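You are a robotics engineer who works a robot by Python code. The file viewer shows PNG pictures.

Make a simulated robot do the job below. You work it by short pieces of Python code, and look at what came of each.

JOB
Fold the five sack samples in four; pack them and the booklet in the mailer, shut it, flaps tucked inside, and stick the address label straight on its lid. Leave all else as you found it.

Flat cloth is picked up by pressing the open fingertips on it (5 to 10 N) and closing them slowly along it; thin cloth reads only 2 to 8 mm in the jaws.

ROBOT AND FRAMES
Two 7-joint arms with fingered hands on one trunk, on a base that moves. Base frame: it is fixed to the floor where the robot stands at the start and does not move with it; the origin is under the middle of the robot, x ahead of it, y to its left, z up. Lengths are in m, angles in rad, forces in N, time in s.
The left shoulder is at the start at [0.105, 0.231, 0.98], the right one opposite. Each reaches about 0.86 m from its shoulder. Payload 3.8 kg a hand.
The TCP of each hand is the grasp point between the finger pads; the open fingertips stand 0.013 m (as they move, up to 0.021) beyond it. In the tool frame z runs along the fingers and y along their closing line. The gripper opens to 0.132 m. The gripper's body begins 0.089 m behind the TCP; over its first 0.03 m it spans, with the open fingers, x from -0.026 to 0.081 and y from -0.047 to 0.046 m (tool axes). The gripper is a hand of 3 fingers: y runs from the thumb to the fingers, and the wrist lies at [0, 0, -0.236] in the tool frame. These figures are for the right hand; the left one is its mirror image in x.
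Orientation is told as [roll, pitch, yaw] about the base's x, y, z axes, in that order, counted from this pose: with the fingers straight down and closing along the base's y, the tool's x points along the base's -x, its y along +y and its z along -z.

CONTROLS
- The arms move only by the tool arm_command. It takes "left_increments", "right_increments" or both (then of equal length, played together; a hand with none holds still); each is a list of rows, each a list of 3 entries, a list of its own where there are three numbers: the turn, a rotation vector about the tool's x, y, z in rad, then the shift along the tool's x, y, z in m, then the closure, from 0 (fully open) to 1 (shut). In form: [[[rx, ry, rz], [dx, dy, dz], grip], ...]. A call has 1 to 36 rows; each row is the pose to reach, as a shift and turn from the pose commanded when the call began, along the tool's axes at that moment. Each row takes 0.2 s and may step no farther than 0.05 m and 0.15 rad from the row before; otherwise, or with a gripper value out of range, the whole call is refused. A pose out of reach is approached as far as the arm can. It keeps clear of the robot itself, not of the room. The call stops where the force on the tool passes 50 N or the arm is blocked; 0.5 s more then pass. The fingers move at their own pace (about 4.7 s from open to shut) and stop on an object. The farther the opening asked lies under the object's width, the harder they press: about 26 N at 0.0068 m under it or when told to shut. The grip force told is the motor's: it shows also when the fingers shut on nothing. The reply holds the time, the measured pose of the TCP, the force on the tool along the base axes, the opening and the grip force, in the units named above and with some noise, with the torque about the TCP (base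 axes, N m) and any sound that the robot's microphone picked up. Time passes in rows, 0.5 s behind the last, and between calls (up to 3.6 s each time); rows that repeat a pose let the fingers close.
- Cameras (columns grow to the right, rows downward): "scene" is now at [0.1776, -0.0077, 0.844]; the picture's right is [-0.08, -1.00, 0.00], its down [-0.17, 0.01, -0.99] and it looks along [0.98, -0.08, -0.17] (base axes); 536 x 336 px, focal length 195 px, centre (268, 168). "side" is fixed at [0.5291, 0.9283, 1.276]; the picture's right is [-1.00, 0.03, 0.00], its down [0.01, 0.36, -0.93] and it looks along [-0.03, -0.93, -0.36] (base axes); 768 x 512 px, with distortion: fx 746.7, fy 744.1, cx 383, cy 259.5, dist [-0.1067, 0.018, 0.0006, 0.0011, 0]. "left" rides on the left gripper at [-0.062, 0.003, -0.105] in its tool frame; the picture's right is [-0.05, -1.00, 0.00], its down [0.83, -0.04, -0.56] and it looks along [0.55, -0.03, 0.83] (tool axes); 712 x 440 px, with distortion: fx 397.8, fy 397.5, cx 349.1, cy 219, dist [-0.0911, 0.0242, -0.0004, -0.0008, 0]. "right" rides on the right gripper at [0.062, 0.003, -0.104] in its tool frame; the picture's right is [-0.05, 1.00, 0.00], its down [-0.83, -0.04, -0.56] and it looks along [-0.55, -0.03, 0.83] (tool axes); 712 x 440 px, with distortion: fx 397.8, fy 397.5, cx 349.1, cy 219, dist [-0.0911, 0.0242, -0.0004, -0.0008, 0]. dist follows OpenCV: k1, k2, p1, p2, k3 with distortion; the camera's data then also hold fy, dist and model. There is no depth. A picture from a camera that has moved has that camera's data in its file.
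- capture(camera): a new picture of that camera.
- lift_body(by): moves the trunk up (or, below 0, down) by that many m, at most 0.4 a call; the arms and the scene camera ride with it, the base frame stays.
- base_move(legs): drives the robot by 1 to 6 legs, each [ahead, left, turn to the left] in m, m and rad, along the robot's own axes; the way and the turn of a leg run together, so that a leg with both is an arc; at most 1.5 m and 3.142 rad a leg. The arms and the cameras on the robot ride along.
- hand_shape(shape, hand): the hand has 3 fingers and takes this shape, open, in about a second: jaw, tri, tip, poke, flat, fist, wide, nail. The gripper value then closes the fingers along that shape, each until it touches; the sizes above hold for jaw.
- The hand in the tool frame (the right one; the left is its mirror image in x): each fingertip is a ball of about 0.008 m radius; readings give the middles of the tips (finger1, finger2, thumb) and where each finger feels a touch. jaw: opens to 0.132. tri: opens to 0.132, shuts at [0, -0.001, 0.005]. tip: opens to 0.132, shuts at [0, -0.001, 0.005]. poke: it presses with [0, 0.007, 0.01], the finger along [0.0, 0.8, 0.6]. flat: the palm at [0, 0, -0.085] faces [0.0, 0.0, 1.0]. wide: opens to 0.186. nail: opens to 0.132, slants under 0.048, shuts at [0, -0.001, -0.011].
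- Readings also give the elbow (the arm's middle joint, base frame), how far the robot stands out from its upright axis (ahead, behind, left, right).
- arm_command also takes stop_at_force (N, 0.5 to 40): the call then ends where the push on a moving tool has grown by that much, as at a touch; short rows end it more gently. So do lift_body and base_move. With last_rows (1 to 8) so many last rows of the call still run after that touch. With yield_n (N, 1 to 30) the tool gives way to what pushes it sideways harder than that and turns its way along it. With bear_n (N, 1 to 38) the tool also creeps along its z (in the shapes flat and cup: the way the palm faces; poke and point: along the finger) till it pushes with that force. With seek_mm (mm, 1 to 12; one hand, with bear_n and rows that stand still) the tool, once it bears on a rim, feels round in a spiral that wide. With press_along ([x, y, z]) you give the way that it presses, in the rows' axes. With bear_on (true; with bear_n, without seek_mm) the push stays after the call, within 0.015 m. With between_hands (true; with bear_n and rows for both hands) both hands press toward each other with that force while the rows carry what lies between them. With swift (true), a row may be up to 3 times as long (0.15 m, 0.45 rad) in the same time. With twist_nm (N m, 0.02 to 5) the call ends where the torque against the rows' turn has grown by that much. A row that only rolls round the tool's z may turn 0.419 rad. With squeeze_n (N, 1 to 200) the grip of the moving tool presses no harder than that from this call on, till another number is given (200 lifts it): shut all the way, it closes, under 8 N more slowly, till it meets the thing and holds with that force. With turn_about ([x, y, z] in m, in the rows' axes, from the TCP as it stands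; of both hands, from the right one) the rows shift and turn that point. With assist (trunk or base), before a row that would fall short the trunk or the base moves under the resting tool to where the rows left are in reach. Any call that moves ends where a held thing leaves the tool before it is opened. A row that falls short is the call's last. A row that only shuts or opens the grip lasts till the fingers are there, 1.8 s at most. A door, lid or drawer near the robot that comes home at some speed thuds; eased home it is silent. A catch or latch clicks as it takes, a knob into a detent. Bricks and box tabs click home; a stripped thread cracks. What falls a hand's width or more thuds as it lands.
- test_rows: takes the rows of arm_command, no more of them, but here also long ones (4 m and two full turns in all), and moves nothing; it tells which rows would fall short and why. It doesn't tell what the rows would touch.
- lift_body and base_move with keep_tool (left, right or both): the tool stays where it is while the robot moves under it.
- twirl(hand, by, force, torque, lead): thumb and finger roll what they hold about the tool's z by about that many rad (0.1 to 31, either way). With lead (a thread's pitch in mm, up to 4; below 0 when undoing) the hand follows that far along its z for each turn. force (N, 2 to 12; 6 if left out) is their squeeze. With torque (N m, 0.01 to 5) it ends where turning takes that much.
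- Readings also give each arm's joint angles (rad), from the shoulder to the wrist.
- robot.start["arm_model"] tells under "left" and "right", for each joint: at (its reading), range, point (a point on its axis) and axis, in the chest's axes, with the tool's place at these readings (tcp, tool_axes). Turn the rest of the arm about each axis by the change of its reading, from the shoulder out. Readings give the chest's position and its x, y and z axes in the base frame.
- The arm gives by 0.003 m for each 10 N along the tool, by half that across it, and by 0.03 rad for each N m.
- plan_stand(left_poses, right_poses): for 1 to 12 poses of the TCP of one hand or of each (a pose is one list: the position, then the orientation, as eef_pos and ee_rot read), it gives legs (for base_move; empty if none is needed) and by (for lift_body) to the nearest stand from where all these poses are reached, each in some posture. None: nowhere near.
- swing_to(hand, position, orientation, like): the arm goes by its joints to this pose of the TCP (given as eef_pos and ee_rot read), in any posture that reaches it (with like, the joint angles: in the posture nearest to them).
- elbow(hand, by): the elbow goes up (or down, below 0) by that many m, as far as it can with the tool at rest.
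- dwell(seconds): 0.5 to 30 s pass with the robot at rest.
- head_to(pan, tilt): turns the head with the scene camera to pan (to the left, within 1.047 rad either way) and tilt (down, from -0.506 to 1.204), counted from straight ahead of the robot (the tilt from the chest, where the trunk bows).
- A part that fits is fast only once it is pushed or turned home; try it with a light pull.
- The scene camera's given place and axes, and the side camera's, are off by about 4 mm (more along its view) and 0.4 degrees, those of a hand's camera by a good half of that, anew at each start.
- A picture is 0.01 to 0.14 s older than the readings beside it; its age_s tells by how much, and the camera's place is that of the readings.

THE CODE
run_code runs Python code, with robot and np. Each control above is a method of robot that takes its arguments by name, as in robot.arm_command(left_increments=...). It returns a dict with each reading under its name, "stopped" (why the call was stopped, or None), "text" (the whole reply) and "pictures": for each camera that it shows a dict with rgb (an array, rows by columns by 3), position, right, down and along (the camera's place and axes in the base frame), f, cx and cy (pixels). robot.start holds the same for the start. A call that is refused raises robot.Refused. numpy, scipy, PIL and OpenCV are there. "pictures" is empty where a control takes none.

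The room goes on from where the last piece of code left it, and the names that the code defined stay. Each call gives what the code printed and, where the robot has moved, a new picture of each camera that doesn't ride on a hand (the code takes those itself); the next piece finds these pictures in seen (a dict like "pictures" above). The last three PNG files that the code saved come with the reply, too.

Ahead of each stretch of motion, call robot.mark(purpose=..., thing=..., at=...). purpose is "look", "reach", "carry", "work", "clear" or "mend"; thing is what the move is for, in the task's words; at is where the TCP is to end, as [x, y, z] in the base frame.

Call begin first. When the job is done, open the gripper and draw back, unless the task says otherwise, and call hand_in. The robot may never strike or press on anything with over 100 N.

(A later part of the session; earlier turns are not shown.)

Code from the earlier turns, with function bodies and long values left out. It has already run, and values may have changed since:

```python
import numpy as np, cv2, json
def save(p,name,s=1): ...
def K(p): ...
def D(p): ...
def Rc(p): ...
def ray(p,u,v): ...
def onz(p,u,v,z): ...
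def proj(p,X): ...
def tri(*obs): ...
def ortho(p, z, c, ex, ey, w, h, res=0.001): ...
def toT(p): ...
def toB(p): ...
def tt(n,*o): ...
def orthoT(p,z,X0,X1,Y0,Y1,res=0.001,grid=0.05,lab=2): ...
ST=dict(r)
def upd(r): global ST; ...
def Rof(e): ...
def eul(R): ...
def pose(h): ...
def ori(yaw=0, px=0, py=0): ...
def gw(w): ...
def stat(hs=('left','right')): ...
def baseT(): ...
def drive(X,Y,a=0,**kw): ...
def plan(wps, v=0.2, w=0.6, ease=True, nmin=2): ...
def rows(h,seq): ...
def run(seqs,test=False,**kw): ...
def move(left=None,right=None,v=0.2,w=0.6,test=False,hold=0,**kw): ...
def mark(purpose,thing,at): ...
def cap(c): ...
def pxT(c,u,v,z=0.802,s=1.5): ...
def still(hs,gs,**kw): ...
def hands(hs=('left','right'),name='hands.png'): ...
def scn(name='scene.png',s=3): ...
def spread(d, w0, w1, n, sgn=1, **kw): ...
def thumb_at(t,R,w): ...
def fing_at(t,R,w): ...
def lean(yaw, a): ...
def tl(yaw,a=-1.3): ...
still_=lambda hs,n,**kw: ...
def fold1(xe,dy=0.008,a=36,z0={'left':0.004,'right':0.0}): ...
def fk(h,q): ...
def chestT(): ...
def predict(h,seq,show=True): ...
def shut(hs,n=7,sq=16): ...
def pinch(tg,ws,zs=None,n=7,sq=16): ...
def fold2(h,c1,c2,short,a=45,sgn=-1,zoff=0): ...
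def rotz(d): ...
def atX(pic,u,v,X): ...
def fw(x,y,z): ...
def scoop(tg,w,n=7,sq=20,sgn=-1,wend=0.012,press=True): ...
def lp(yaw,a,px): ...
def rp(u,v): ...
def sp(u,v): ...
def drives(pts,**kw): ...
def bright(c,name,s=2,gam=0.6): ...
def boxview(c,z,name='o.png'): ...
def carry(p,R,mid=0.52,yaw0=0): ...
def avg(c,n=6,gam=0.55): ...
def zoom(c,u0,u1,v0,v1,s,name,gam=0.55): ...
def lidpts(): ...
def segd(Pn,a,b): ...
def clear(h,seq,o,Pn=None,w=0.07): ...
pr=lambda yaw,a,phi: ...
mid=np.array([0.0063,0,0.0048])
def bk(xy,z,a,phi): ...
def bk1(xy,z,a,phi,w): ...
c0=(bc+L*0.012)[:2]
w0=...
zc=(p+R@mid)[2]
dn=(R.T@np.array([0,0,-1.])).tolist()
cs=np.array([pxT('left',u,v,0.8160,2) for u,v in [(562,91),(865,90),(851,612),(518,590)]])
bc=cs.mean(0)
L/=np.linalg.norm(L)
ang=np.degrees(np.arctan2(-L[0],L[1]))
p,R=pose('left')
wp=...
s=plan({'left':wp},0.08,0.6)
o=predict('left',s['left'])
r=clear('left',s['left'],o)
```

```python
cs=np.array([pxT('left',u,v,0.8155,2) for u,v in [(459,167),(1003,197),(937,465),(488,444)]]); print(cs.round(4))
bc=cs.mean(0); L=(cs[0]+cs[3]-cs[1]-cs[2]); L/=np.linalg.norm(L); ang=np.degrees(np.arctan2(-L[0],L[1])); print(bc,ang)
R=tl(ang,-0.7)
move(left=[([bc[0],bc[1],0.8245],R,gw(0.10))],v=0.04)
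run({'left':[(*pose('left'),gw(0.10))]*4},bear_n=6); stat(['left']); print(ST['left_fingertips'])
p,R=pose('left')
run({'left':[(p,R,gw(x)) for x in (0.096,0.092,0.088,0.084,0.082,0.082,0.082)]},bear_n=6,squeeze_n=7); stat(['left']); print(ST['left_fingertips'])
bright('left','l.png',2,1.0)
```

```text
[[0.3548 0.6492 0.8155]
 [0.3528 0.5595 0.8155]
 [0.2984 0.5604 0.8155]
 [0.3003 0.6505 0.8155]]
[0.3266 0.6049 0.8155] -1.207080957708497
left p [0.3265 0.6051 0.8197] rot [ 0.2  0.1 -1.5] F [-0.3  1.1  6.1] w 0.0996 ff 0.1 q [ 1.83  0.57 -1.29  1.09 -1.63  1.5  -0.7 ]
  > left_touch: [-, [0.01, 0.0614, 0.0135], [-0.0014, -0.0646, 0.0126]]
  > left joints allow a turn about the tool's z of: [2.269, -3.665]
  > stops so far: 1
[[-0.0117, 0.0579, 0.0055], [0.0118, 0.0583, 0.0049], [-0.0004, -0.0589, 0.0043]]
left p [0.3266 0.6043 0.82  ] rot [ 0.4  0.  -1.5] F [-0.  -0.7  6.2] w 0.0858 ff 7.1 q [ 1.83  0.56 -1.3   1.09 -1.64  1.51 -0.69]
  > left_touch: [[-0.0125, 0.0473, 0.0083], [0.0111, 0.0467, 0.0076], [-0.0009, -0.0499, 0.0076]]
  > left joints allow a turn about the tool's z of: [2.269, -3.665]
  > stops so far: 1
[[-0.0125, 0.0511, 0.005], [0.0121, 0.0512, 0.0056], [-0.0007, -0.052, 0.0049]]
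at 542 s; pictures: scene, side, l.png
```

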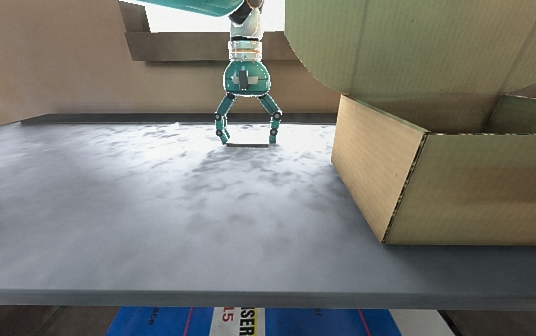

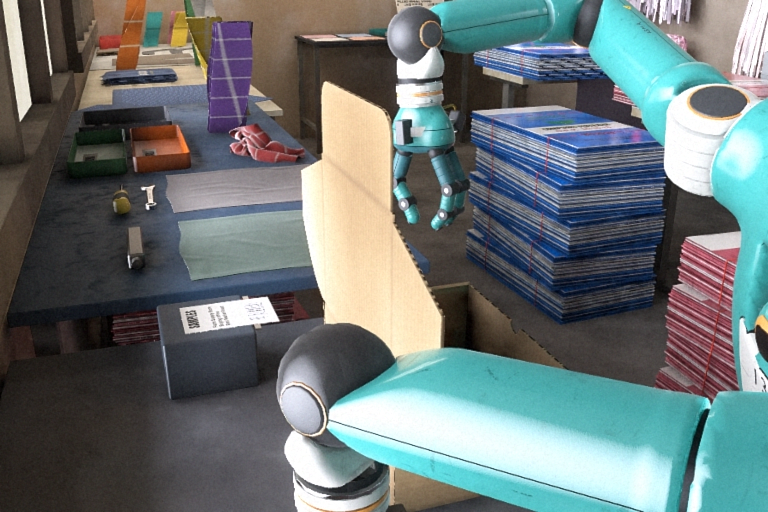

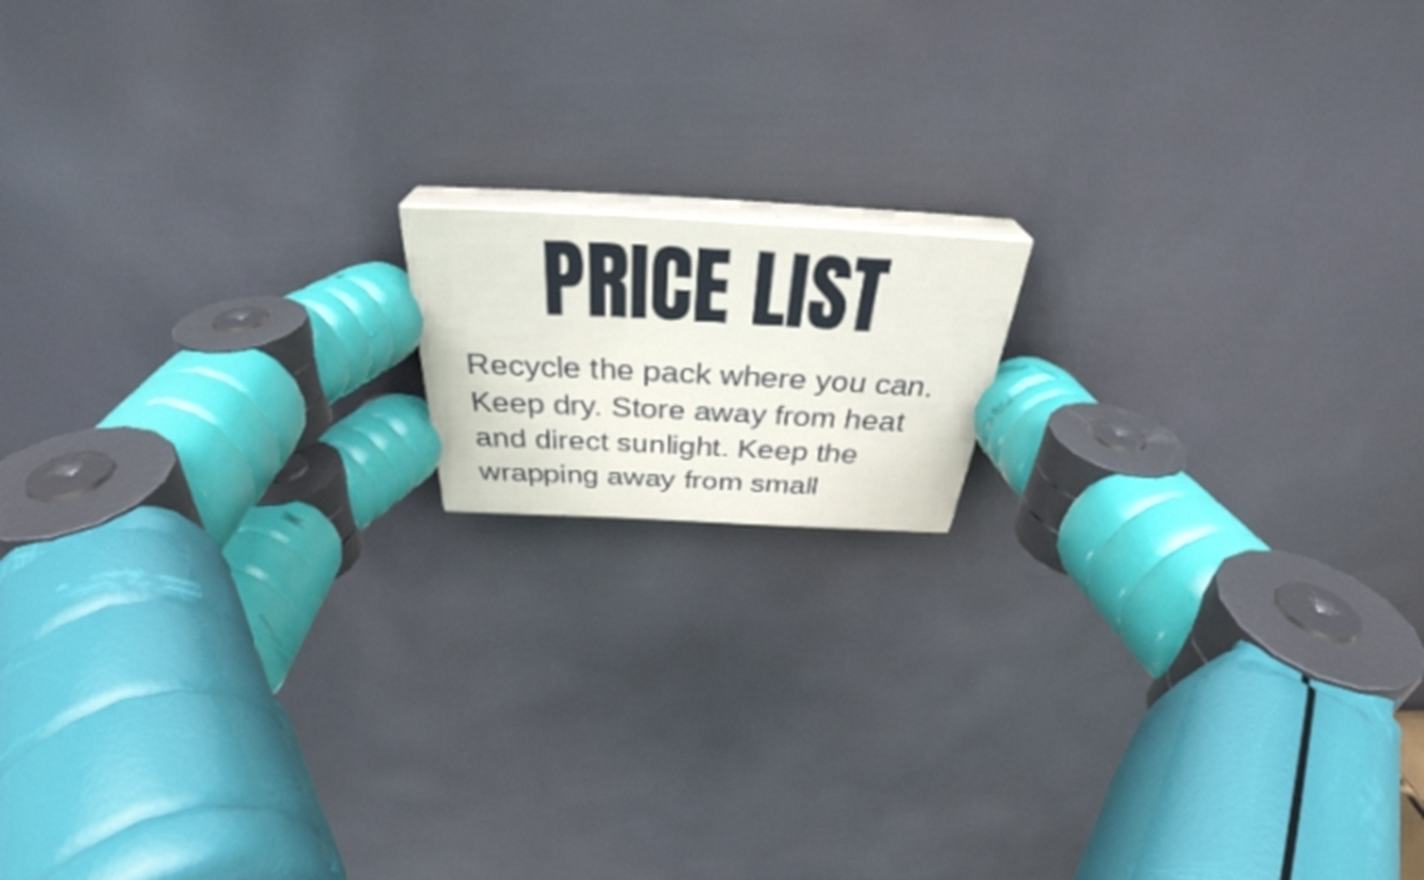

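```python
mark('carry','booklet',[0.14,0.325,0.865])
p,R=pose('left'); move(left=[(p+[-0.003,0.002,0.022],R,None)],v=0.035); stat(['left']); print(ST['left_fingertips']); bright('left','l.png',2,1.0); zoom('scene',200,300,110,170,12,'z.png',1.0)
```

```text
left p [0.3231 0.6074 0.8384] rot [ 0.7  0.2 -1.5] F [ 0.4 -0.2 -1. ] w 0.0801 ff 1.9 q [ 1.86  0.59 -1.28  1.13 -1.62  1.54 -0.68]
  > left_touch: [[-0.011, 0.0416, 0.0067], [0.0115, 0.0426, 0.0068], [0.0001, -0.0426, 0.0076]]
  > left joints allow a turn about the tool's z of: [2.269, -3.665]
  > stops so far: 1
[[-0.0114, 0.0474, 0.0044], [0.0125, 0.0475, 0.0046], [0.0002, -0.0489, 0.0041]]
at 543 s; pictures: scene, side, l.png, z.png
```

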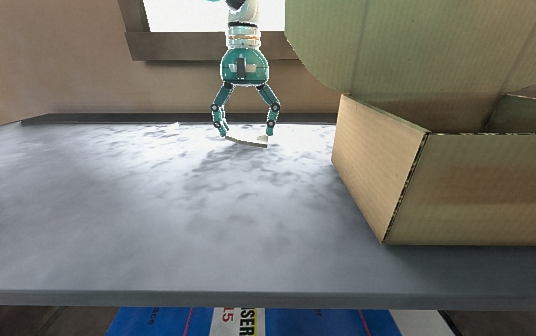

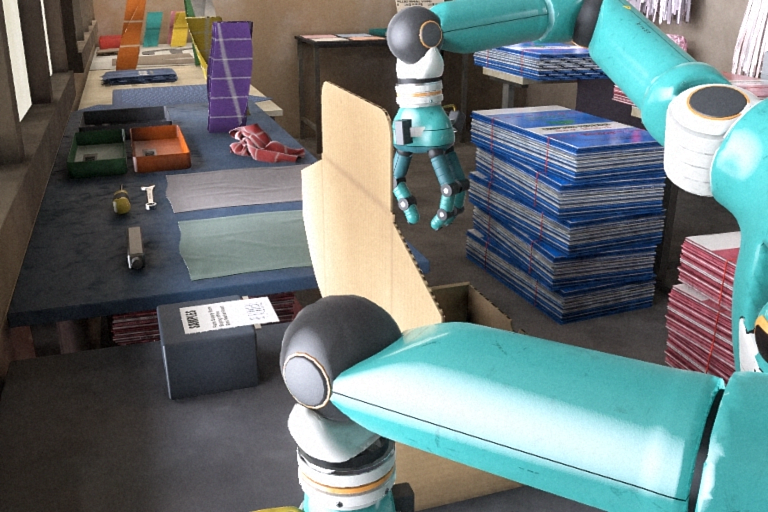

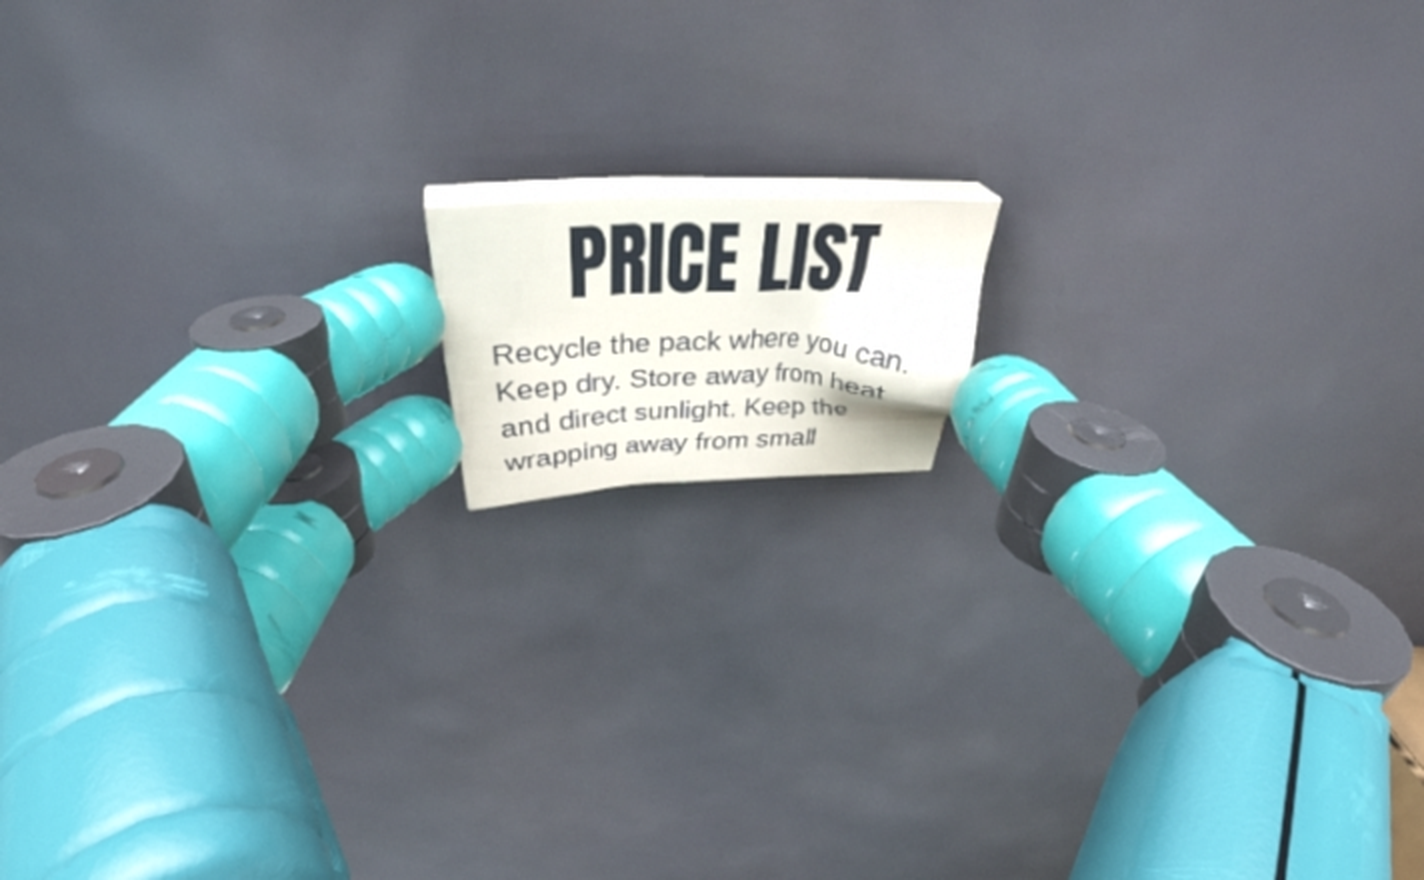

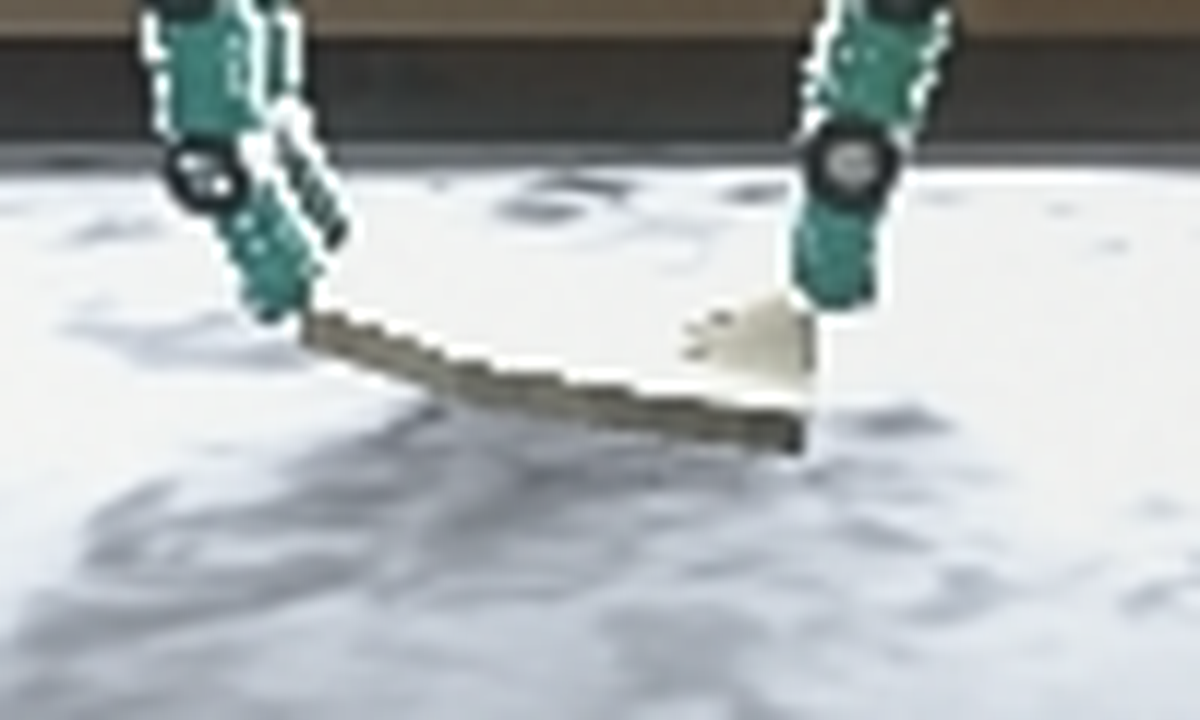

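```python
p,R=pose('left')
wp=[([0.305,0.622,0.858],R,None),([0.22,0.635,0.862],R,None),([0.14,0.60,0.865],R,None)]
s=plan({'left':wp},0.09,0.6); o=predict('left',s['left'],False); r=clear('left',s['left'],o); print(len(o),r.min(0).round(3),r[:,5].max())
assert r[:,:5].min()>0.015
run(s); stat(['left']); print(ST['left_fingertips']); bright('left','l.png',2,1.0); zoom('scene',170,310,110,210,9,'z.png',1.0)
```

```text
13 [0.069 0.06  0.053 0.052 0.062 0.   ] 4.278410541973505e-06
STOPPED: stopped in row 2 (left hand): the held thing left the tool; the commanded pose is now the measured one
left p [0.3159 0.6151 0.8498] rot [ 0.7  0.1 -1.5] F [ 0.6 -0.1 -0.6] w 0.0807 ff 0.0 q [ 1.86  0.64 -1.28  1.2  -1.61  1.56 -0.65]
  > left joints allow a turn about the tool's z of: [2.269, -3.665]
  > stops so far: 1
  > stopped in row 2 (left hand): the held thing left the tool; the commanded pose is now the measured one
[[-0.0116, 0.0491, 0.0053], [0.0122, 0.049, 0.0045], [0.0003, -0.0501, 0.0048]]
at 544 s; pictures: scene, side, l.png, z.png
```

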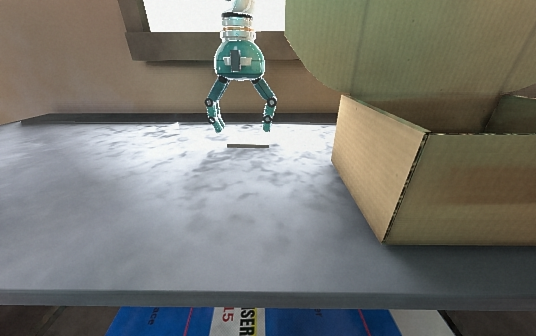

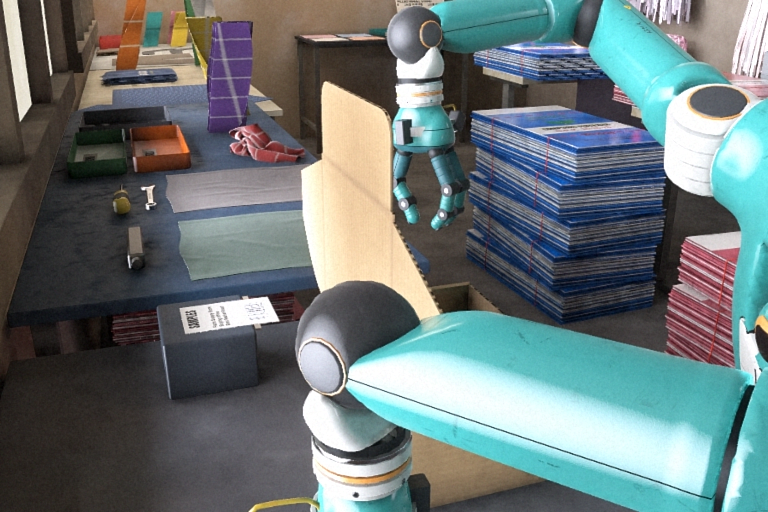

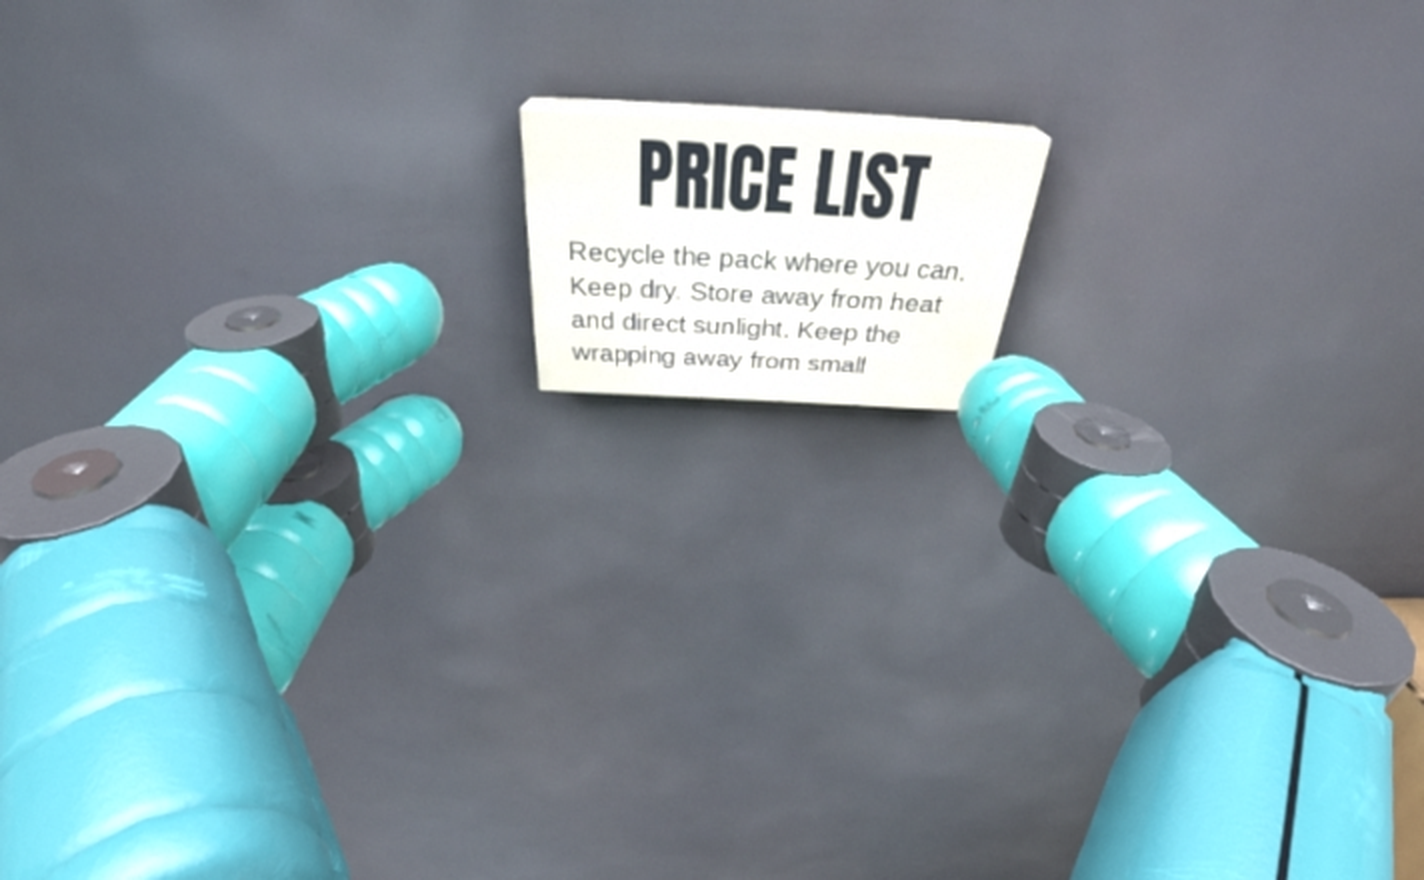

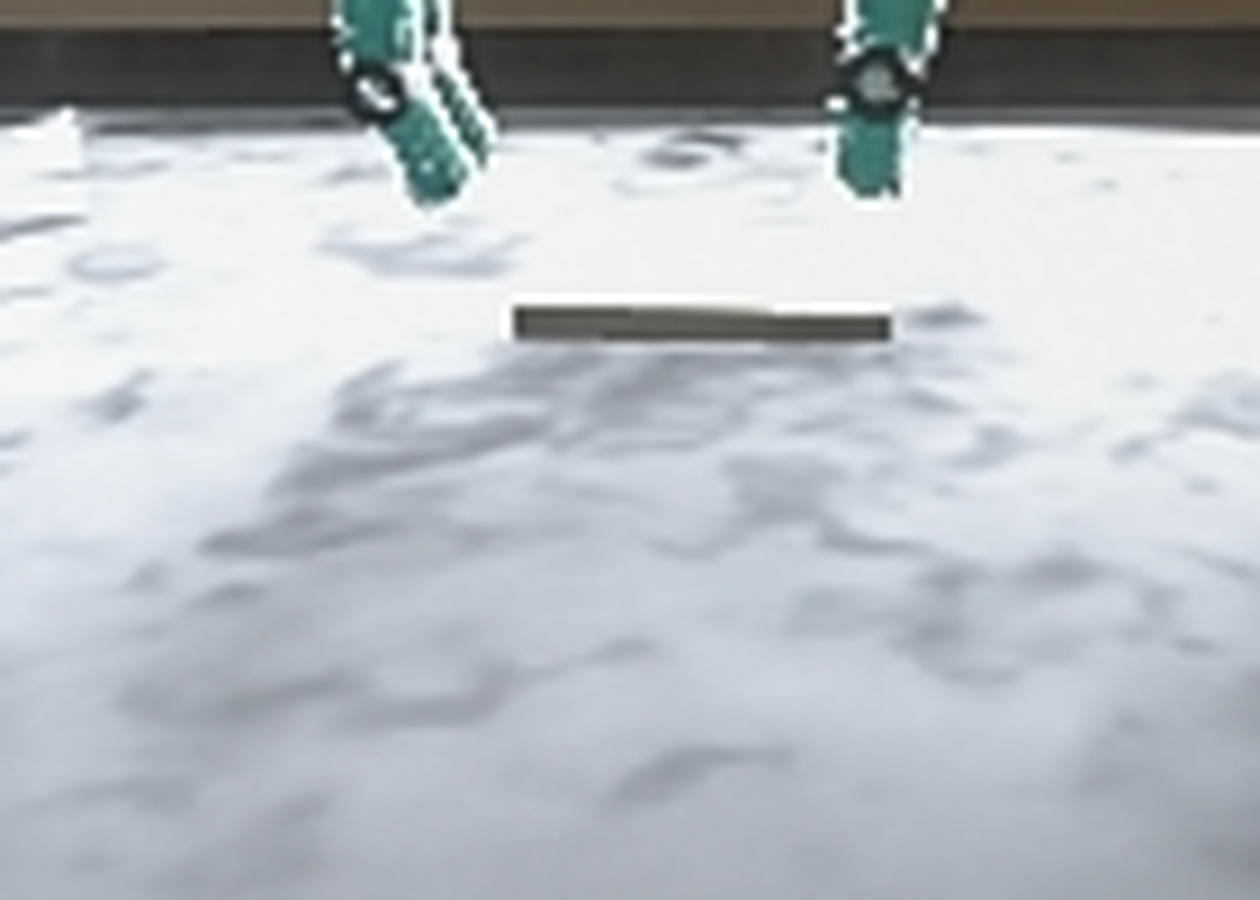

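```python
cs=np.array([pxT('left',u,v,0.8155,2) for u,v in [(521,107),(1051,137),(985,411),(539,390)]]); print(cs.round(4))
bc=cs.mean(0); L=(cs[0]+cs[3]-cs[1]-cs[2]); L/=np.linalg.norm(L); ang=np.degrees(np.arctan2(-L[0],L[1])); print(bc,ang)
R=tl(ang,-0.4); mark('mend','booklet',[bc[0],bc[1],0.82])
move(left=[([bc[0],bc[1],0.842],R,gw(0.102)),([bc[0],bc[1],0.8245],R,gw(0.102))],v=[0.02,0.035])
run({'left':[(*pose('left'),gw(0.102))]*4},bear_n=7); stat(['left'])
p,R=pose('left')
run({'left':[(p,R,gw(x)) for x in (0.098,0.094,0.090,0.086,0.082,0.078,0.074,0.070,0.070)]},bear_n=7,squeeze_n=20); stat(['left']); print(ST['left_fingertips'])
bright('left','l.png',2,1.0); zoom('scene',200,300,110,170,12,'z.png',1.0)
```

```text
[[0.351  0.6458 0.8155]
 [0.3494 0.5561 0.8155]
 [0.2945 0.5557 0.8155]
 [0.2962 0.647  0.8155]]
[0.3228 0.6012 0.8155] -1.0665121645433309
left p [0.3227 0.6001 0.8196] rot [ 0.2 -0.1 -1.1] F [-0.6  1.2  8.5] w 0.1017 ff 0.0 q [ 1.83  0.57 -1.3   1.11 -1.64  1.5  -0.67]
  > left_touch: [[-0.0124, 0.0632, 0.014], [0.0116, 0.063, 0.0144], [0.0005, -0.0665, 0.0134]]
  > left joints allow a turn about the tool's z of: [2.269, -3.665]
  > stops so far: 1
left p [0.3234 0.6004 0.8202] rot [ 0.5 -0.2 -1.1] F [ 0.  -0.2  6.8] w 0.084 ff 20.2 q [ 1.83  0.56 -1.3   1.11 -1.64  1.51 -0.67]
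  > left_touch: [[-0.0109, 0.0456, 0.0073], [0.0119, 0.0458, 0.0061], [-0.0002, -0.0458, 0.0048]]
  > left joints allow a turn about the tool's z of: [2.269, -3.665]
  > stops so far: 1
[[-0.012, 0.05, 0.0066], [0.0117, 0.0501, 0.0066], [-0.0001, -0.0513, 0.0041]]
at 549 s; pictures: scene, side, l.png, z.png
```

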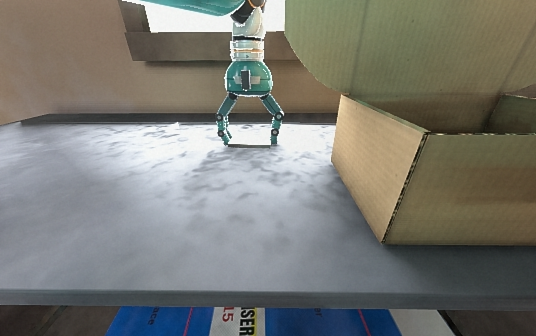

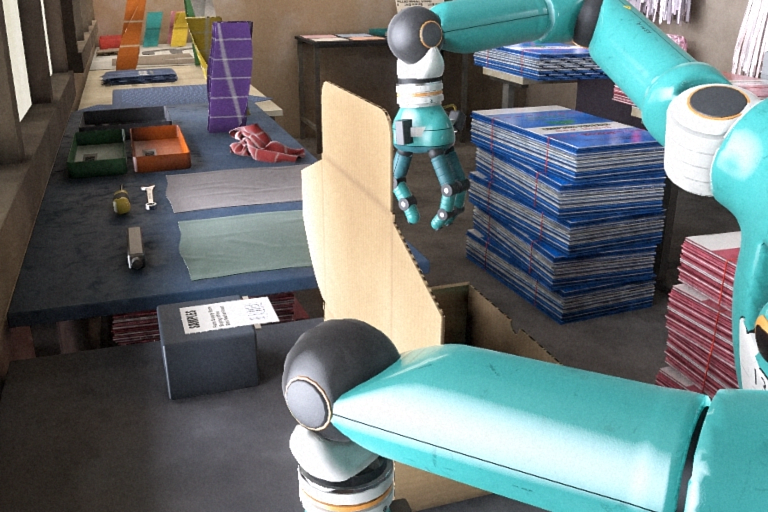

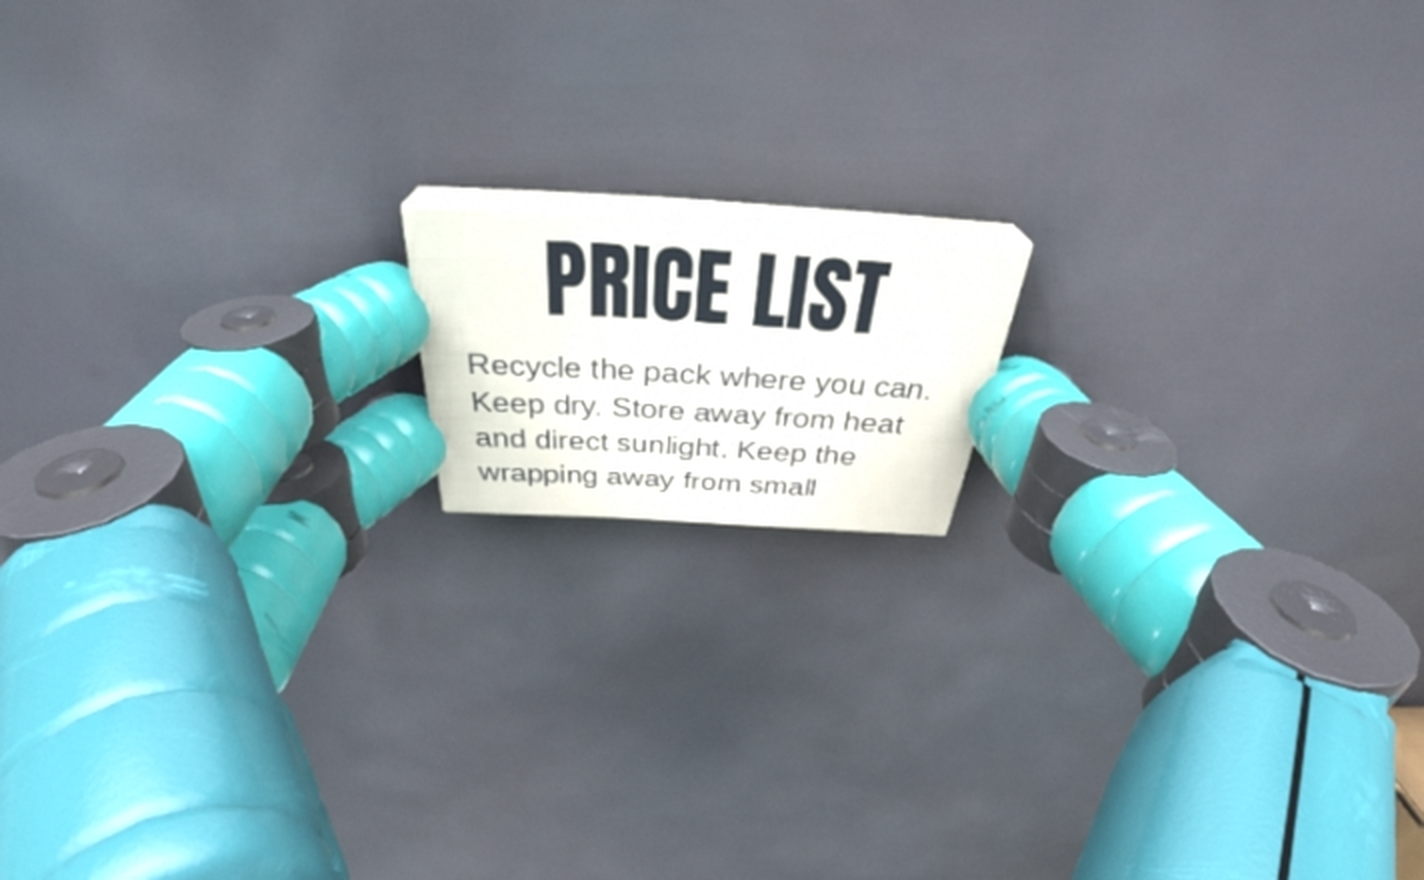

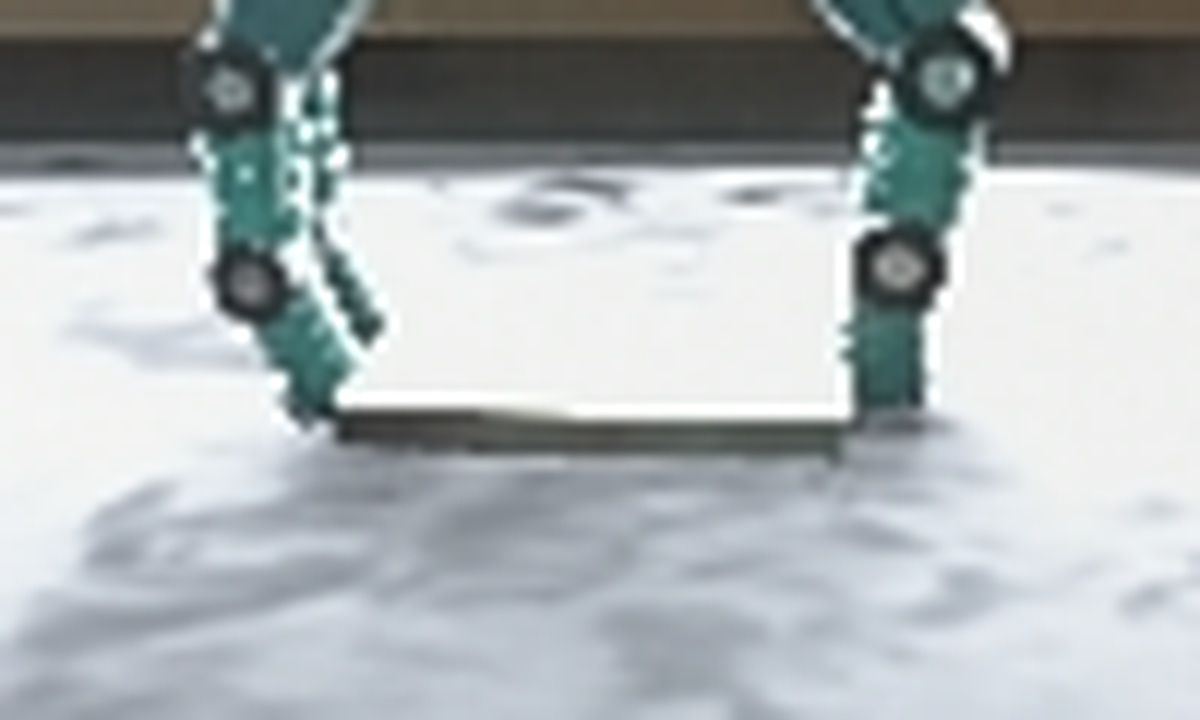

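```python
g=gw(0.082)
for Ye,yw in [(0.88,60),(0.93,60),(0.95,70)]:
    wp=[([0.22,0.70,0.82],tl(20,-0.4),g),([0.10,Ye-0.07,0.82],tl(yw-10,-0.4),g),([0.017,Ye,0.82],tl(yw,-0.4),g),([-0.01,Ye+0.015,0.825],lean(yw,30),g),([-0.005,Ye+0.015,0.812],lean(yw,55),g),([-0.005,Ye+0.015,0.87],lean(yw,55),g),([0.08,0.72,0.99],lean(30,50),g),([0.14,0.45,1.0],lean(10,48),g),([0.145,0.335,0.9],lean(10,48),g)]
    s=plan({'left':wp},0.15,0.5)['left']; o=predict('left',s,False); q=np.array([x[0] for x in o]); sh=np.array([-0.201,0.783,1.115])
    print(Ye,yw,len(o),'err',max(x[3] for x in o).round(4),'min wrist dist',min(np.linalg.norm(x[2]-sh) for x in o).round(3)); print(q.min(0).round(2),q.max(0).round(2))
    i=int(np.argmin([x[2][0] for x in o])); print(o[i][0].round(2),o[i][1].round(3),o[i][2].round(3))
    run({'left':[s[j] for j in range(2,len(s),3)]},test=True)
```

```text
0.88 60 49 err 0.32 min wrist dist 0.226
[-1.1   0.62 -2.57  1.2  -2.86 -0.37 -0.59] [ 1.92  2.57  1.56  2.51 -1.64  1.51  1.88]
[ 1.87  2.57 -2.57  2.49 -2.72 -0.17  0.45] [-0.368  1.054  1.179] [-0.172  0.992  0.961]
left hand would fall short: row 6, 7, 8, 9, 10, 11, 12, 13, 14, 15, 16 (row 6: joint 1, 4 at its end (1 is at the shoulder); short by 0.012 m and 0.157 rad; another posture of the arm reaches the last pose; with assist the robot looks for a place from which the rows are in reach)
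left fingertips at the last pose, as now bent (base frame): [[0.44, 0.283, 0.869], [0.419, 0.272, 0.869], [0.46, 0.219, 0.946]]
0.93 60 51 err 0.3202 min wrist dist 0.225
[-1.1   0.62 -2.54  1.21 -2.06  0.11 -2.37] [1.96 2.57 1.57 2.51 0.54 1.51 0.68]
[ 1.87  2.57 -2.48  2.34 -0.    0.33 -2.22] [-0.366  1.054  1.181] [-0.163  1.04   0.961]
left hand would fall short: row 11, 12, 13, 14, 15, 16, 17 (row 11: joint 1, 4 at its end (1 is at the shoulder); short by 0.048 m and 0.07 rad; another posture of the arm reaches the last pose; with assist the robot looks for a place from which the rows are in reach)
left fingertips at the last pose, as now bent (base frame): [[0.443, 0.273, 0.856], [0.422, 0.263, 0.856], [0.463, 0.209, 0.932]]
0.95 70 53 err 0.32 min wrist dist 0.225
[-1.1   0.62 -2.52  1.21 -2.86 -0.56 -0.59] [ 1.82  2.57  1.56  2.51 -1.57  1.51  1.88]
[ 1.69  2.53 -2.46  2.39 -2.24 -0.33  0.13] [-0.354  1.052  1.21 ] [-0.187  1.031  0.963]
left hand would fall short: row 11, 12, 13, 14, 15, 16, 17 (row 11: joint 1, 4 at its end (1 is at the shoulder); short by 0.024 m and 0.052 rad; another posture of the arm reaches the last pose; with assist the robot looks for a place from which the rows are in reach)
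left fingertips at the last pose, as now bent (base frame): [[0.434, 0.303, 0.896], [0.413, 0.292, 0.896], [0.453, 0.238, 0.973]]
at 549 s; pictures: scene, side
```

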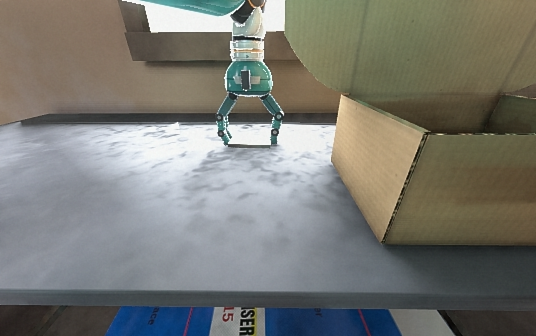

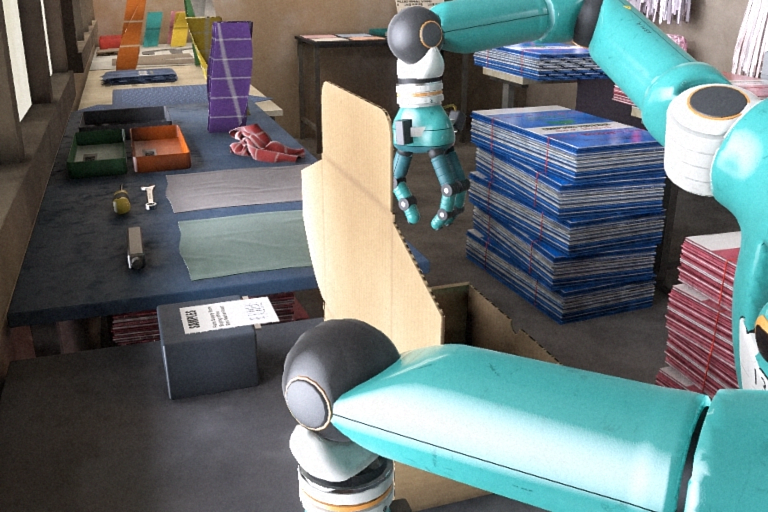

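```python
g=gw(0.082); sh=np.array([-0.201,0.783,1.115])
for dB,Ye,yw in [((-0.08,-0.2265,0.0),0.78,90),((-0.08,-0.2265,0.06),0.75,90),((-0.08,-0.2265,0.06),0.72,70),((-0.12,-0.2265,0.06),0.70,75),((-0.12,-0.2265,0.0),0.70,75),((-0.12,-0.2265,0.0),0.66,60)]:
    dB=np.array(dB)
    wp=[([0.22,0.66,0.82],tl(yw*0.4,-0.4),g),([0.075,Ye,0.82],tl(yw,-0.4),g)]
    wp2=[([0.075,Ye,0.82],tl(yw,-0.4),g),([0.017,Ye,0.82],tl(yw,-0.4),g),([-0.01,Ye,0.825],lean(yw,30),g),([-0.005,Ye,0.812],lean(yw,52),g),([-0.005,Ye,0.87],lean(yw,52),g),([0.07,0.6,0.99],lean(35,48),g),([0.14,0.42,1.0],lean(10,48),g),([0.145,0.335,0.9],lean(10,48),g)]
    s=plan({'left':wp+[(np.array(a)-dB,b,c) for a,b,c in wp2]},0.15,0.5)['left']; o=predict('left',s,False); q=np.array([x[0] for x in o])
    print(dB,Ye,yw,len(o),'err',max(x[3] for x in o).round(4),'min wrist dist',min(np.linalg.norm(x[2]-sh) for x in o).round(3)); print('  ',q.min(0).round(2),q.max(0).round(2))
    i=int(np.argmin([x[2][0] for x in o])); print('  ',o[i][0].round(2),(o[i][1]+dB).round(3),(o[i][2]+dB).round(3),'end',o[-1][0].round(2))
```

```text
[-0.08   -0.2265  0.    ] 0.78 90 59 err 0.1136 min wrist dist 0.262
   [-0.72  0.6  -2.57  1.17 -2.86 -0.65 -0.59] [ 2.29  2.57  0.85  2.48 -1.44  1.51  1.57]
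   [ 1.95  2.57 -2.24  2.48 -2.78  0.28  1.09] [-0.441  0.833  1.173] [-0.189  0.782  1.019] end [-0.72  2.57  0.85  1.8  -2.86 -0.35  1.48]
[-0.08   -0.2265  0.06  ] 0.75 90 59 err 0.2055 min wrist dist 0.262
   [-0.92  0.6  -2.57  1.17 -2.86 -0.54 -0.59] [ 2.54  2.57  0.93  2.46 -1.57  1.51  1.72]
   [ 2.2   2.57 -2.55  2.45 -2.85  0.31  0.95] [-0.436  0.841  1.185] [-0.187  0.766  1.037] end [-0.92  2.57  0.93  1.76 -2.86 -0.28  1.35]
[-0.08   -0.2265  0.06  ] 0.72 70 52 err 0.1608 min wrist dist 0.291
   [-0.92  0.61 -2.57  1.19 -2.86 -0.54 -0.58] [ 2.36  2.57  0.93  2.39 -1.61  1.51  1.45]
   [ 2.02  2.39 -2.45  2.36 -2.81  0.    0.84] [-0.392  0.857  1.225] [-0.174  0.791  1.032] end [-0.92  2.57  0.93  1.76 -2.86 -0.28  1.35]
[-0.12   -0.2265  0.06  ] 0.7 75 54 err 0.3358 min wrist dist 0.284
   [-1.15  0.61 -1.35  1.19 -2.86 -0.66 -0.58] [ 1.82  2.57  1.69  2.38 -1.61  1.51  2.05]
   [-0.45  1.35  0.22  2.33 -2.8   0.4   0.9 ] [-0.423  0.88   1.119] [-0.185  0.748  0.995] end [-0.94  2.57  0.93  1.61 -2.86 -0.38  1.38]
[-0.12   -0.2265  0.    ] 0.7 75 54 err 0.1491 min wrist dist 0.258
   [-0.77  0.61 -2.57  1.19 -2.86 -0.73 -0.58] [ 2.41  2.57  0.86  2.49 -1.53  1.51  1.58]
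   [ 2.24  2.39 -2.5   2.46 -2.77  0.32  0.96] [-0.422  0.864  1.139] [-0.185  0.748  0.998] end [-0.77  2.57  0.86  1.64 -2.86 -0.45  1.5 ]
[-0.12   -0.2265  0.    ] 0.66 60 50 err 0.1491 min wrist dist 0.272
   [-0.77  0.62 -2.57  1.21 -2.86 -0.73 -0.58] [ 2.33  2.57  0.86  2.45 -1.56  1.53  1.58]
   [ 1.92  2.23 -2.21  2.44 -2.73  0.09  0.92] [-0.379  0.868  1.183] [-0.166  0.753  1.007] end [-0.77  2.57  0.86  1.64 -2.86 -0.45  1.5 ]
at 549 s; pictures: none, as the robot has not moved
```

```python
for dB,Ye,yw in [((0,0,0.0),0.95,60),((0,0,0.0),1.0,70),((0,0,0.0),0.92,50),((-0.08,-0.2265,0.0),0.75,80),((-0.08,-0.2265,0.06),0.72,80),((-0.08,-0.2265,0.06),0.66,70),((-0.10,-0.2265,0.06),0.66,80),((-0.10,-0.2265,0.0),0.64,80)]:
    dB=np.array(dB)
    wp=[([0.22,0.60+0.45*(Ye-0.6)+0.03,0.82],tl(yw*0.4,-0.4),g),([0.075,Ye,0.82],tl(yw,-0.4),g)]
    wp2=[([0.075,Ye,0.82],tl(yw,-0.4),g),([0.017,Ye,0.82],tl(yw,-0.4),g),([0.012,Ye,0.812],lean(yw,25),g),([0.03,Ye,0.875],lean(yw,25),g),([0.09,0.6,0.99],lean(35,25),g),([0.14,0.42,1.0],lean(10,35),g),([0.145,0.335,0.9],lean(10,48),g)]
    s=plan({'left':wp+[(np.array(a)-dB,b,c) for a,b,c in wp2]},0.15,0.5)['left']; o=predict('left',s,False); q=np.array([x[0] for x in o])
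    print(dB,Ye,yw,len(o),'err',max(x[3] for x in o).round(4),'min wrist dist',min(np.linalg.norm(x[2]-sh) for x in o).round(3)); print('  ',q.min(0).round(2),q.max(0).round(2))
    i=int(np.argmin([x[2][0] for x in o])); print('  ',o[i][0].round(2),(o[i][1]+dB).round(3),(o[i][2]+dB).round(3),'end',o[-1][0].round(2))
```

```text
[0. 0. 0.] 0.95 60 48 err 0.0464 min wrist dist 0.238
   [ 1.14  0.39 -1.63  1.18 -2.11  0.28 -0.62] [ 1.82  2.45 -0.34  2.51 -1.14  1.63  0.79]
   [ 1.21  2.32 -1.63  2.48 -1.69  0.28 -0.04] [-0.256  1.067  1.255] [-0.074  1.     1.027] end [ 1.53  0.39 -0.99  1.83 -2.11  1.07  0.22]
[0. 0. 0.] 1.0 70 51 err 0.0466 min wrist dist 0.239
   [ 1.21  0.4  -1.67  1.18 -2.11  0.28 -0.62] [ 1.82  2.49 -0.39  2.51 -1.12  1.61  0.8 ]
   [ 1.26  2.39 -1.67  2.39 -1.43  0.29 -0.19] [-0.277  1.058  1.263] [-0.078  1.034  1.041] end [ 1.54  0.4  -1.    1.83 -2.11  1.06  0.23]
[0. 0. 0.] 0.92 50 46 err 0.0434 min wrist dist 0.239
   [ 1.21  0.41 -1.58  1.18 -2.1   0.32 -0.62] [ 1.82  2.4  -0.44  2.51 -1.14  1.59  0.78]
   [ 1.21  2.27 -1.58  2.5  -1.62  0.32 -0.21] [-0.245  1.073  1.248] [-0.065  0.984  1.026] end [ 1.56  0.41 -1.02  1.83 -2.1   1.04  0.24]
[-0.08   -0.2265  0.    ] 0.75 80 51 err 0.0001 min wrist dist 0.286
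   [ 1.2   0.61 -1.41  1.19 -1.93  0.47 -0.59] [ 1.82  2.23 -0.91  2.38 -1.15  1.51  1.24]
   [ 1.2   2.15 -1.41  2.35 -1.93  0.47  0.65] [-0.292  0.859  1.228] [-0.085  0.767  1.033] end [ 1.47  1.08 -1.02  1.92 -1.45  0.81 -0.36]
[-0.08   -0.2265  0.06  ] 0.72 80 51 err 0.0001 min wrist dist 0.29
   [ 1.05  0.61 -1.38  1.19 -2.42  0.52 -0.59] [ 1.82  2.1  -0.94  2.37 -1.27  1.51  1.33]
   [ 1.05  1.95 -1.38  2.35 -2.42  0.52  1.09] [-0.247  0.872  1.243] [-0.085  0.737  1.03 ] end [ 1.37  1.02 -1.04  1.88 -1.53  0.75 -0.43]
[-0.08   -0.2265  0.06  ] 0.66 70 47 err 0.0001 min wrist dist 0.273
   [ 1.06  0.61 -1.32  1.19 -2.41  0.62 -0.58] [ 1.82  1.99 -1.    2.44 -1.26  1.54  1.3 ]
   [ 1.06  1.85 -1.32  2.42 -2.41  0.62  0.99] [-0.227  0.875  1.219] [-0.081  0.694  1.031] end [ 1.4   1.04 -1.09  1.88 -1.51  0.71 -0.43]
[-0.1    -0.2265  0.06  ] 0.66 80 51 err 0.0001 min wrist dist 0.276
   [ 1.08  0.61 -1.3   1.18 -2.44  0.73 -0.58] [ 1.82  1.93 -1.02  2.43 -1.26  1.54  1.47]
   [ 1.08  1.78 -1.29  2.4  -2.44  0.76  1.19] [-0.231  0.874  1.201] [-0.086  0.677  1.029] end [ 1.42  1.01 -1.09  1.79 -1.45  0.73 -0.51]
[-0.1    -0.2265  0.    ] 0.64 80 51 err 0.0001 min wrist dist 0.251
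   [ 1.23  0.6  -1.3   1.18 -2.21  0.81 -0.58] [ 1.82  1.96 -0.96  2.51 -1.16  1.56  1.51]
   [ 1.23  1.86 -1.22  2.51 -2.21  0.86  1.12] [-0.241  0.871  1.17 ] [-0.085  0.657  1.03 ] end [ 1.51  1.06 -1.04  1.84 -1.4   0.81 -0.44]
at 549 s; pictures: none, as the robot has not moved
```

```python
g=gw(0.082); p,R=pose('left'); z=p[2]
wp=[([0.295,0.635,z],tl(8,-0.4),g),([0.20,0.70,z],tl(38,-0.4),g),([0.07,0.75,z],tl(80,-0.4),g)]
s=plan({'left':wp},0.09,0.45); o=predict('left',s['left'],False); r=clear('left',s['left'],o); print(len(o),r.min(0).round(3),r[:,5].max())
assert r[:,:5].min()>0.015 and r[:,5].max()<0.002
mark('carry','booklet',wp[-1][0]); run(s,bear_n=4,squeeze_n=6); stat(['left']); bright('left','l0.png',2,1.0)
if not ST['stopped']:
    mark('carry','booklet',pose('left')[0]); drive(-0.36,0.32,0,keep_tool='left'); stat(); bright('left','l.png',2,1.0); scn()
```

```text
19 [0.068 0.07  0.082 0.123 0.099 0.   ] 6.552332334244891e-05
left p [0.0706 0.7504 0.8174] rot [ 0.3  0.3 79.9] F [ 1.6 -0.6  2. ] w 0.084 ff 6.2 q [ 1.5   1.32 -1.18  2.4  -1.71  1.45  1.25]
  > left_touch: [[-0.0125, 0.0447, 0.0054], [0.0127, 0.0442, 0.0045], [-0.0013, -0.0488, 0.006]]
  > left joints allow a turn about the tool's z of: [4.189, -1.745]
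  > stops so far: 1
base [-0.3608  0.3247 -0.007 ] None
left p [0.0698 0.7502 0.8189] rot [ 0.2  0.1 79.5] F [ 1.8 -1.2  5.2] w 0.0843 ff 5.6 q [ 1.29  1.75 -1.13  1.92 -1.48  1.24  0.35]
right p [-0.0318 -0.1443  0.9697] rot [ 6.1 -0.2 28.9] F [ 0.1  0.1 -0.7] w 0.033 ff 0.0 q [ 1.64  2.19 -1.24  2.02  2.04 -1.5  -1.84]
  > left_touch: [[-0.0113, 0.047, 0.0075], [0.0114, 0.0472, 0.0073], [0.0005, -0.0492, 0.0073]]
  > stops so far: 1
at 559 s; pictures: scene, side, l0.png, l.png, scene.png
```

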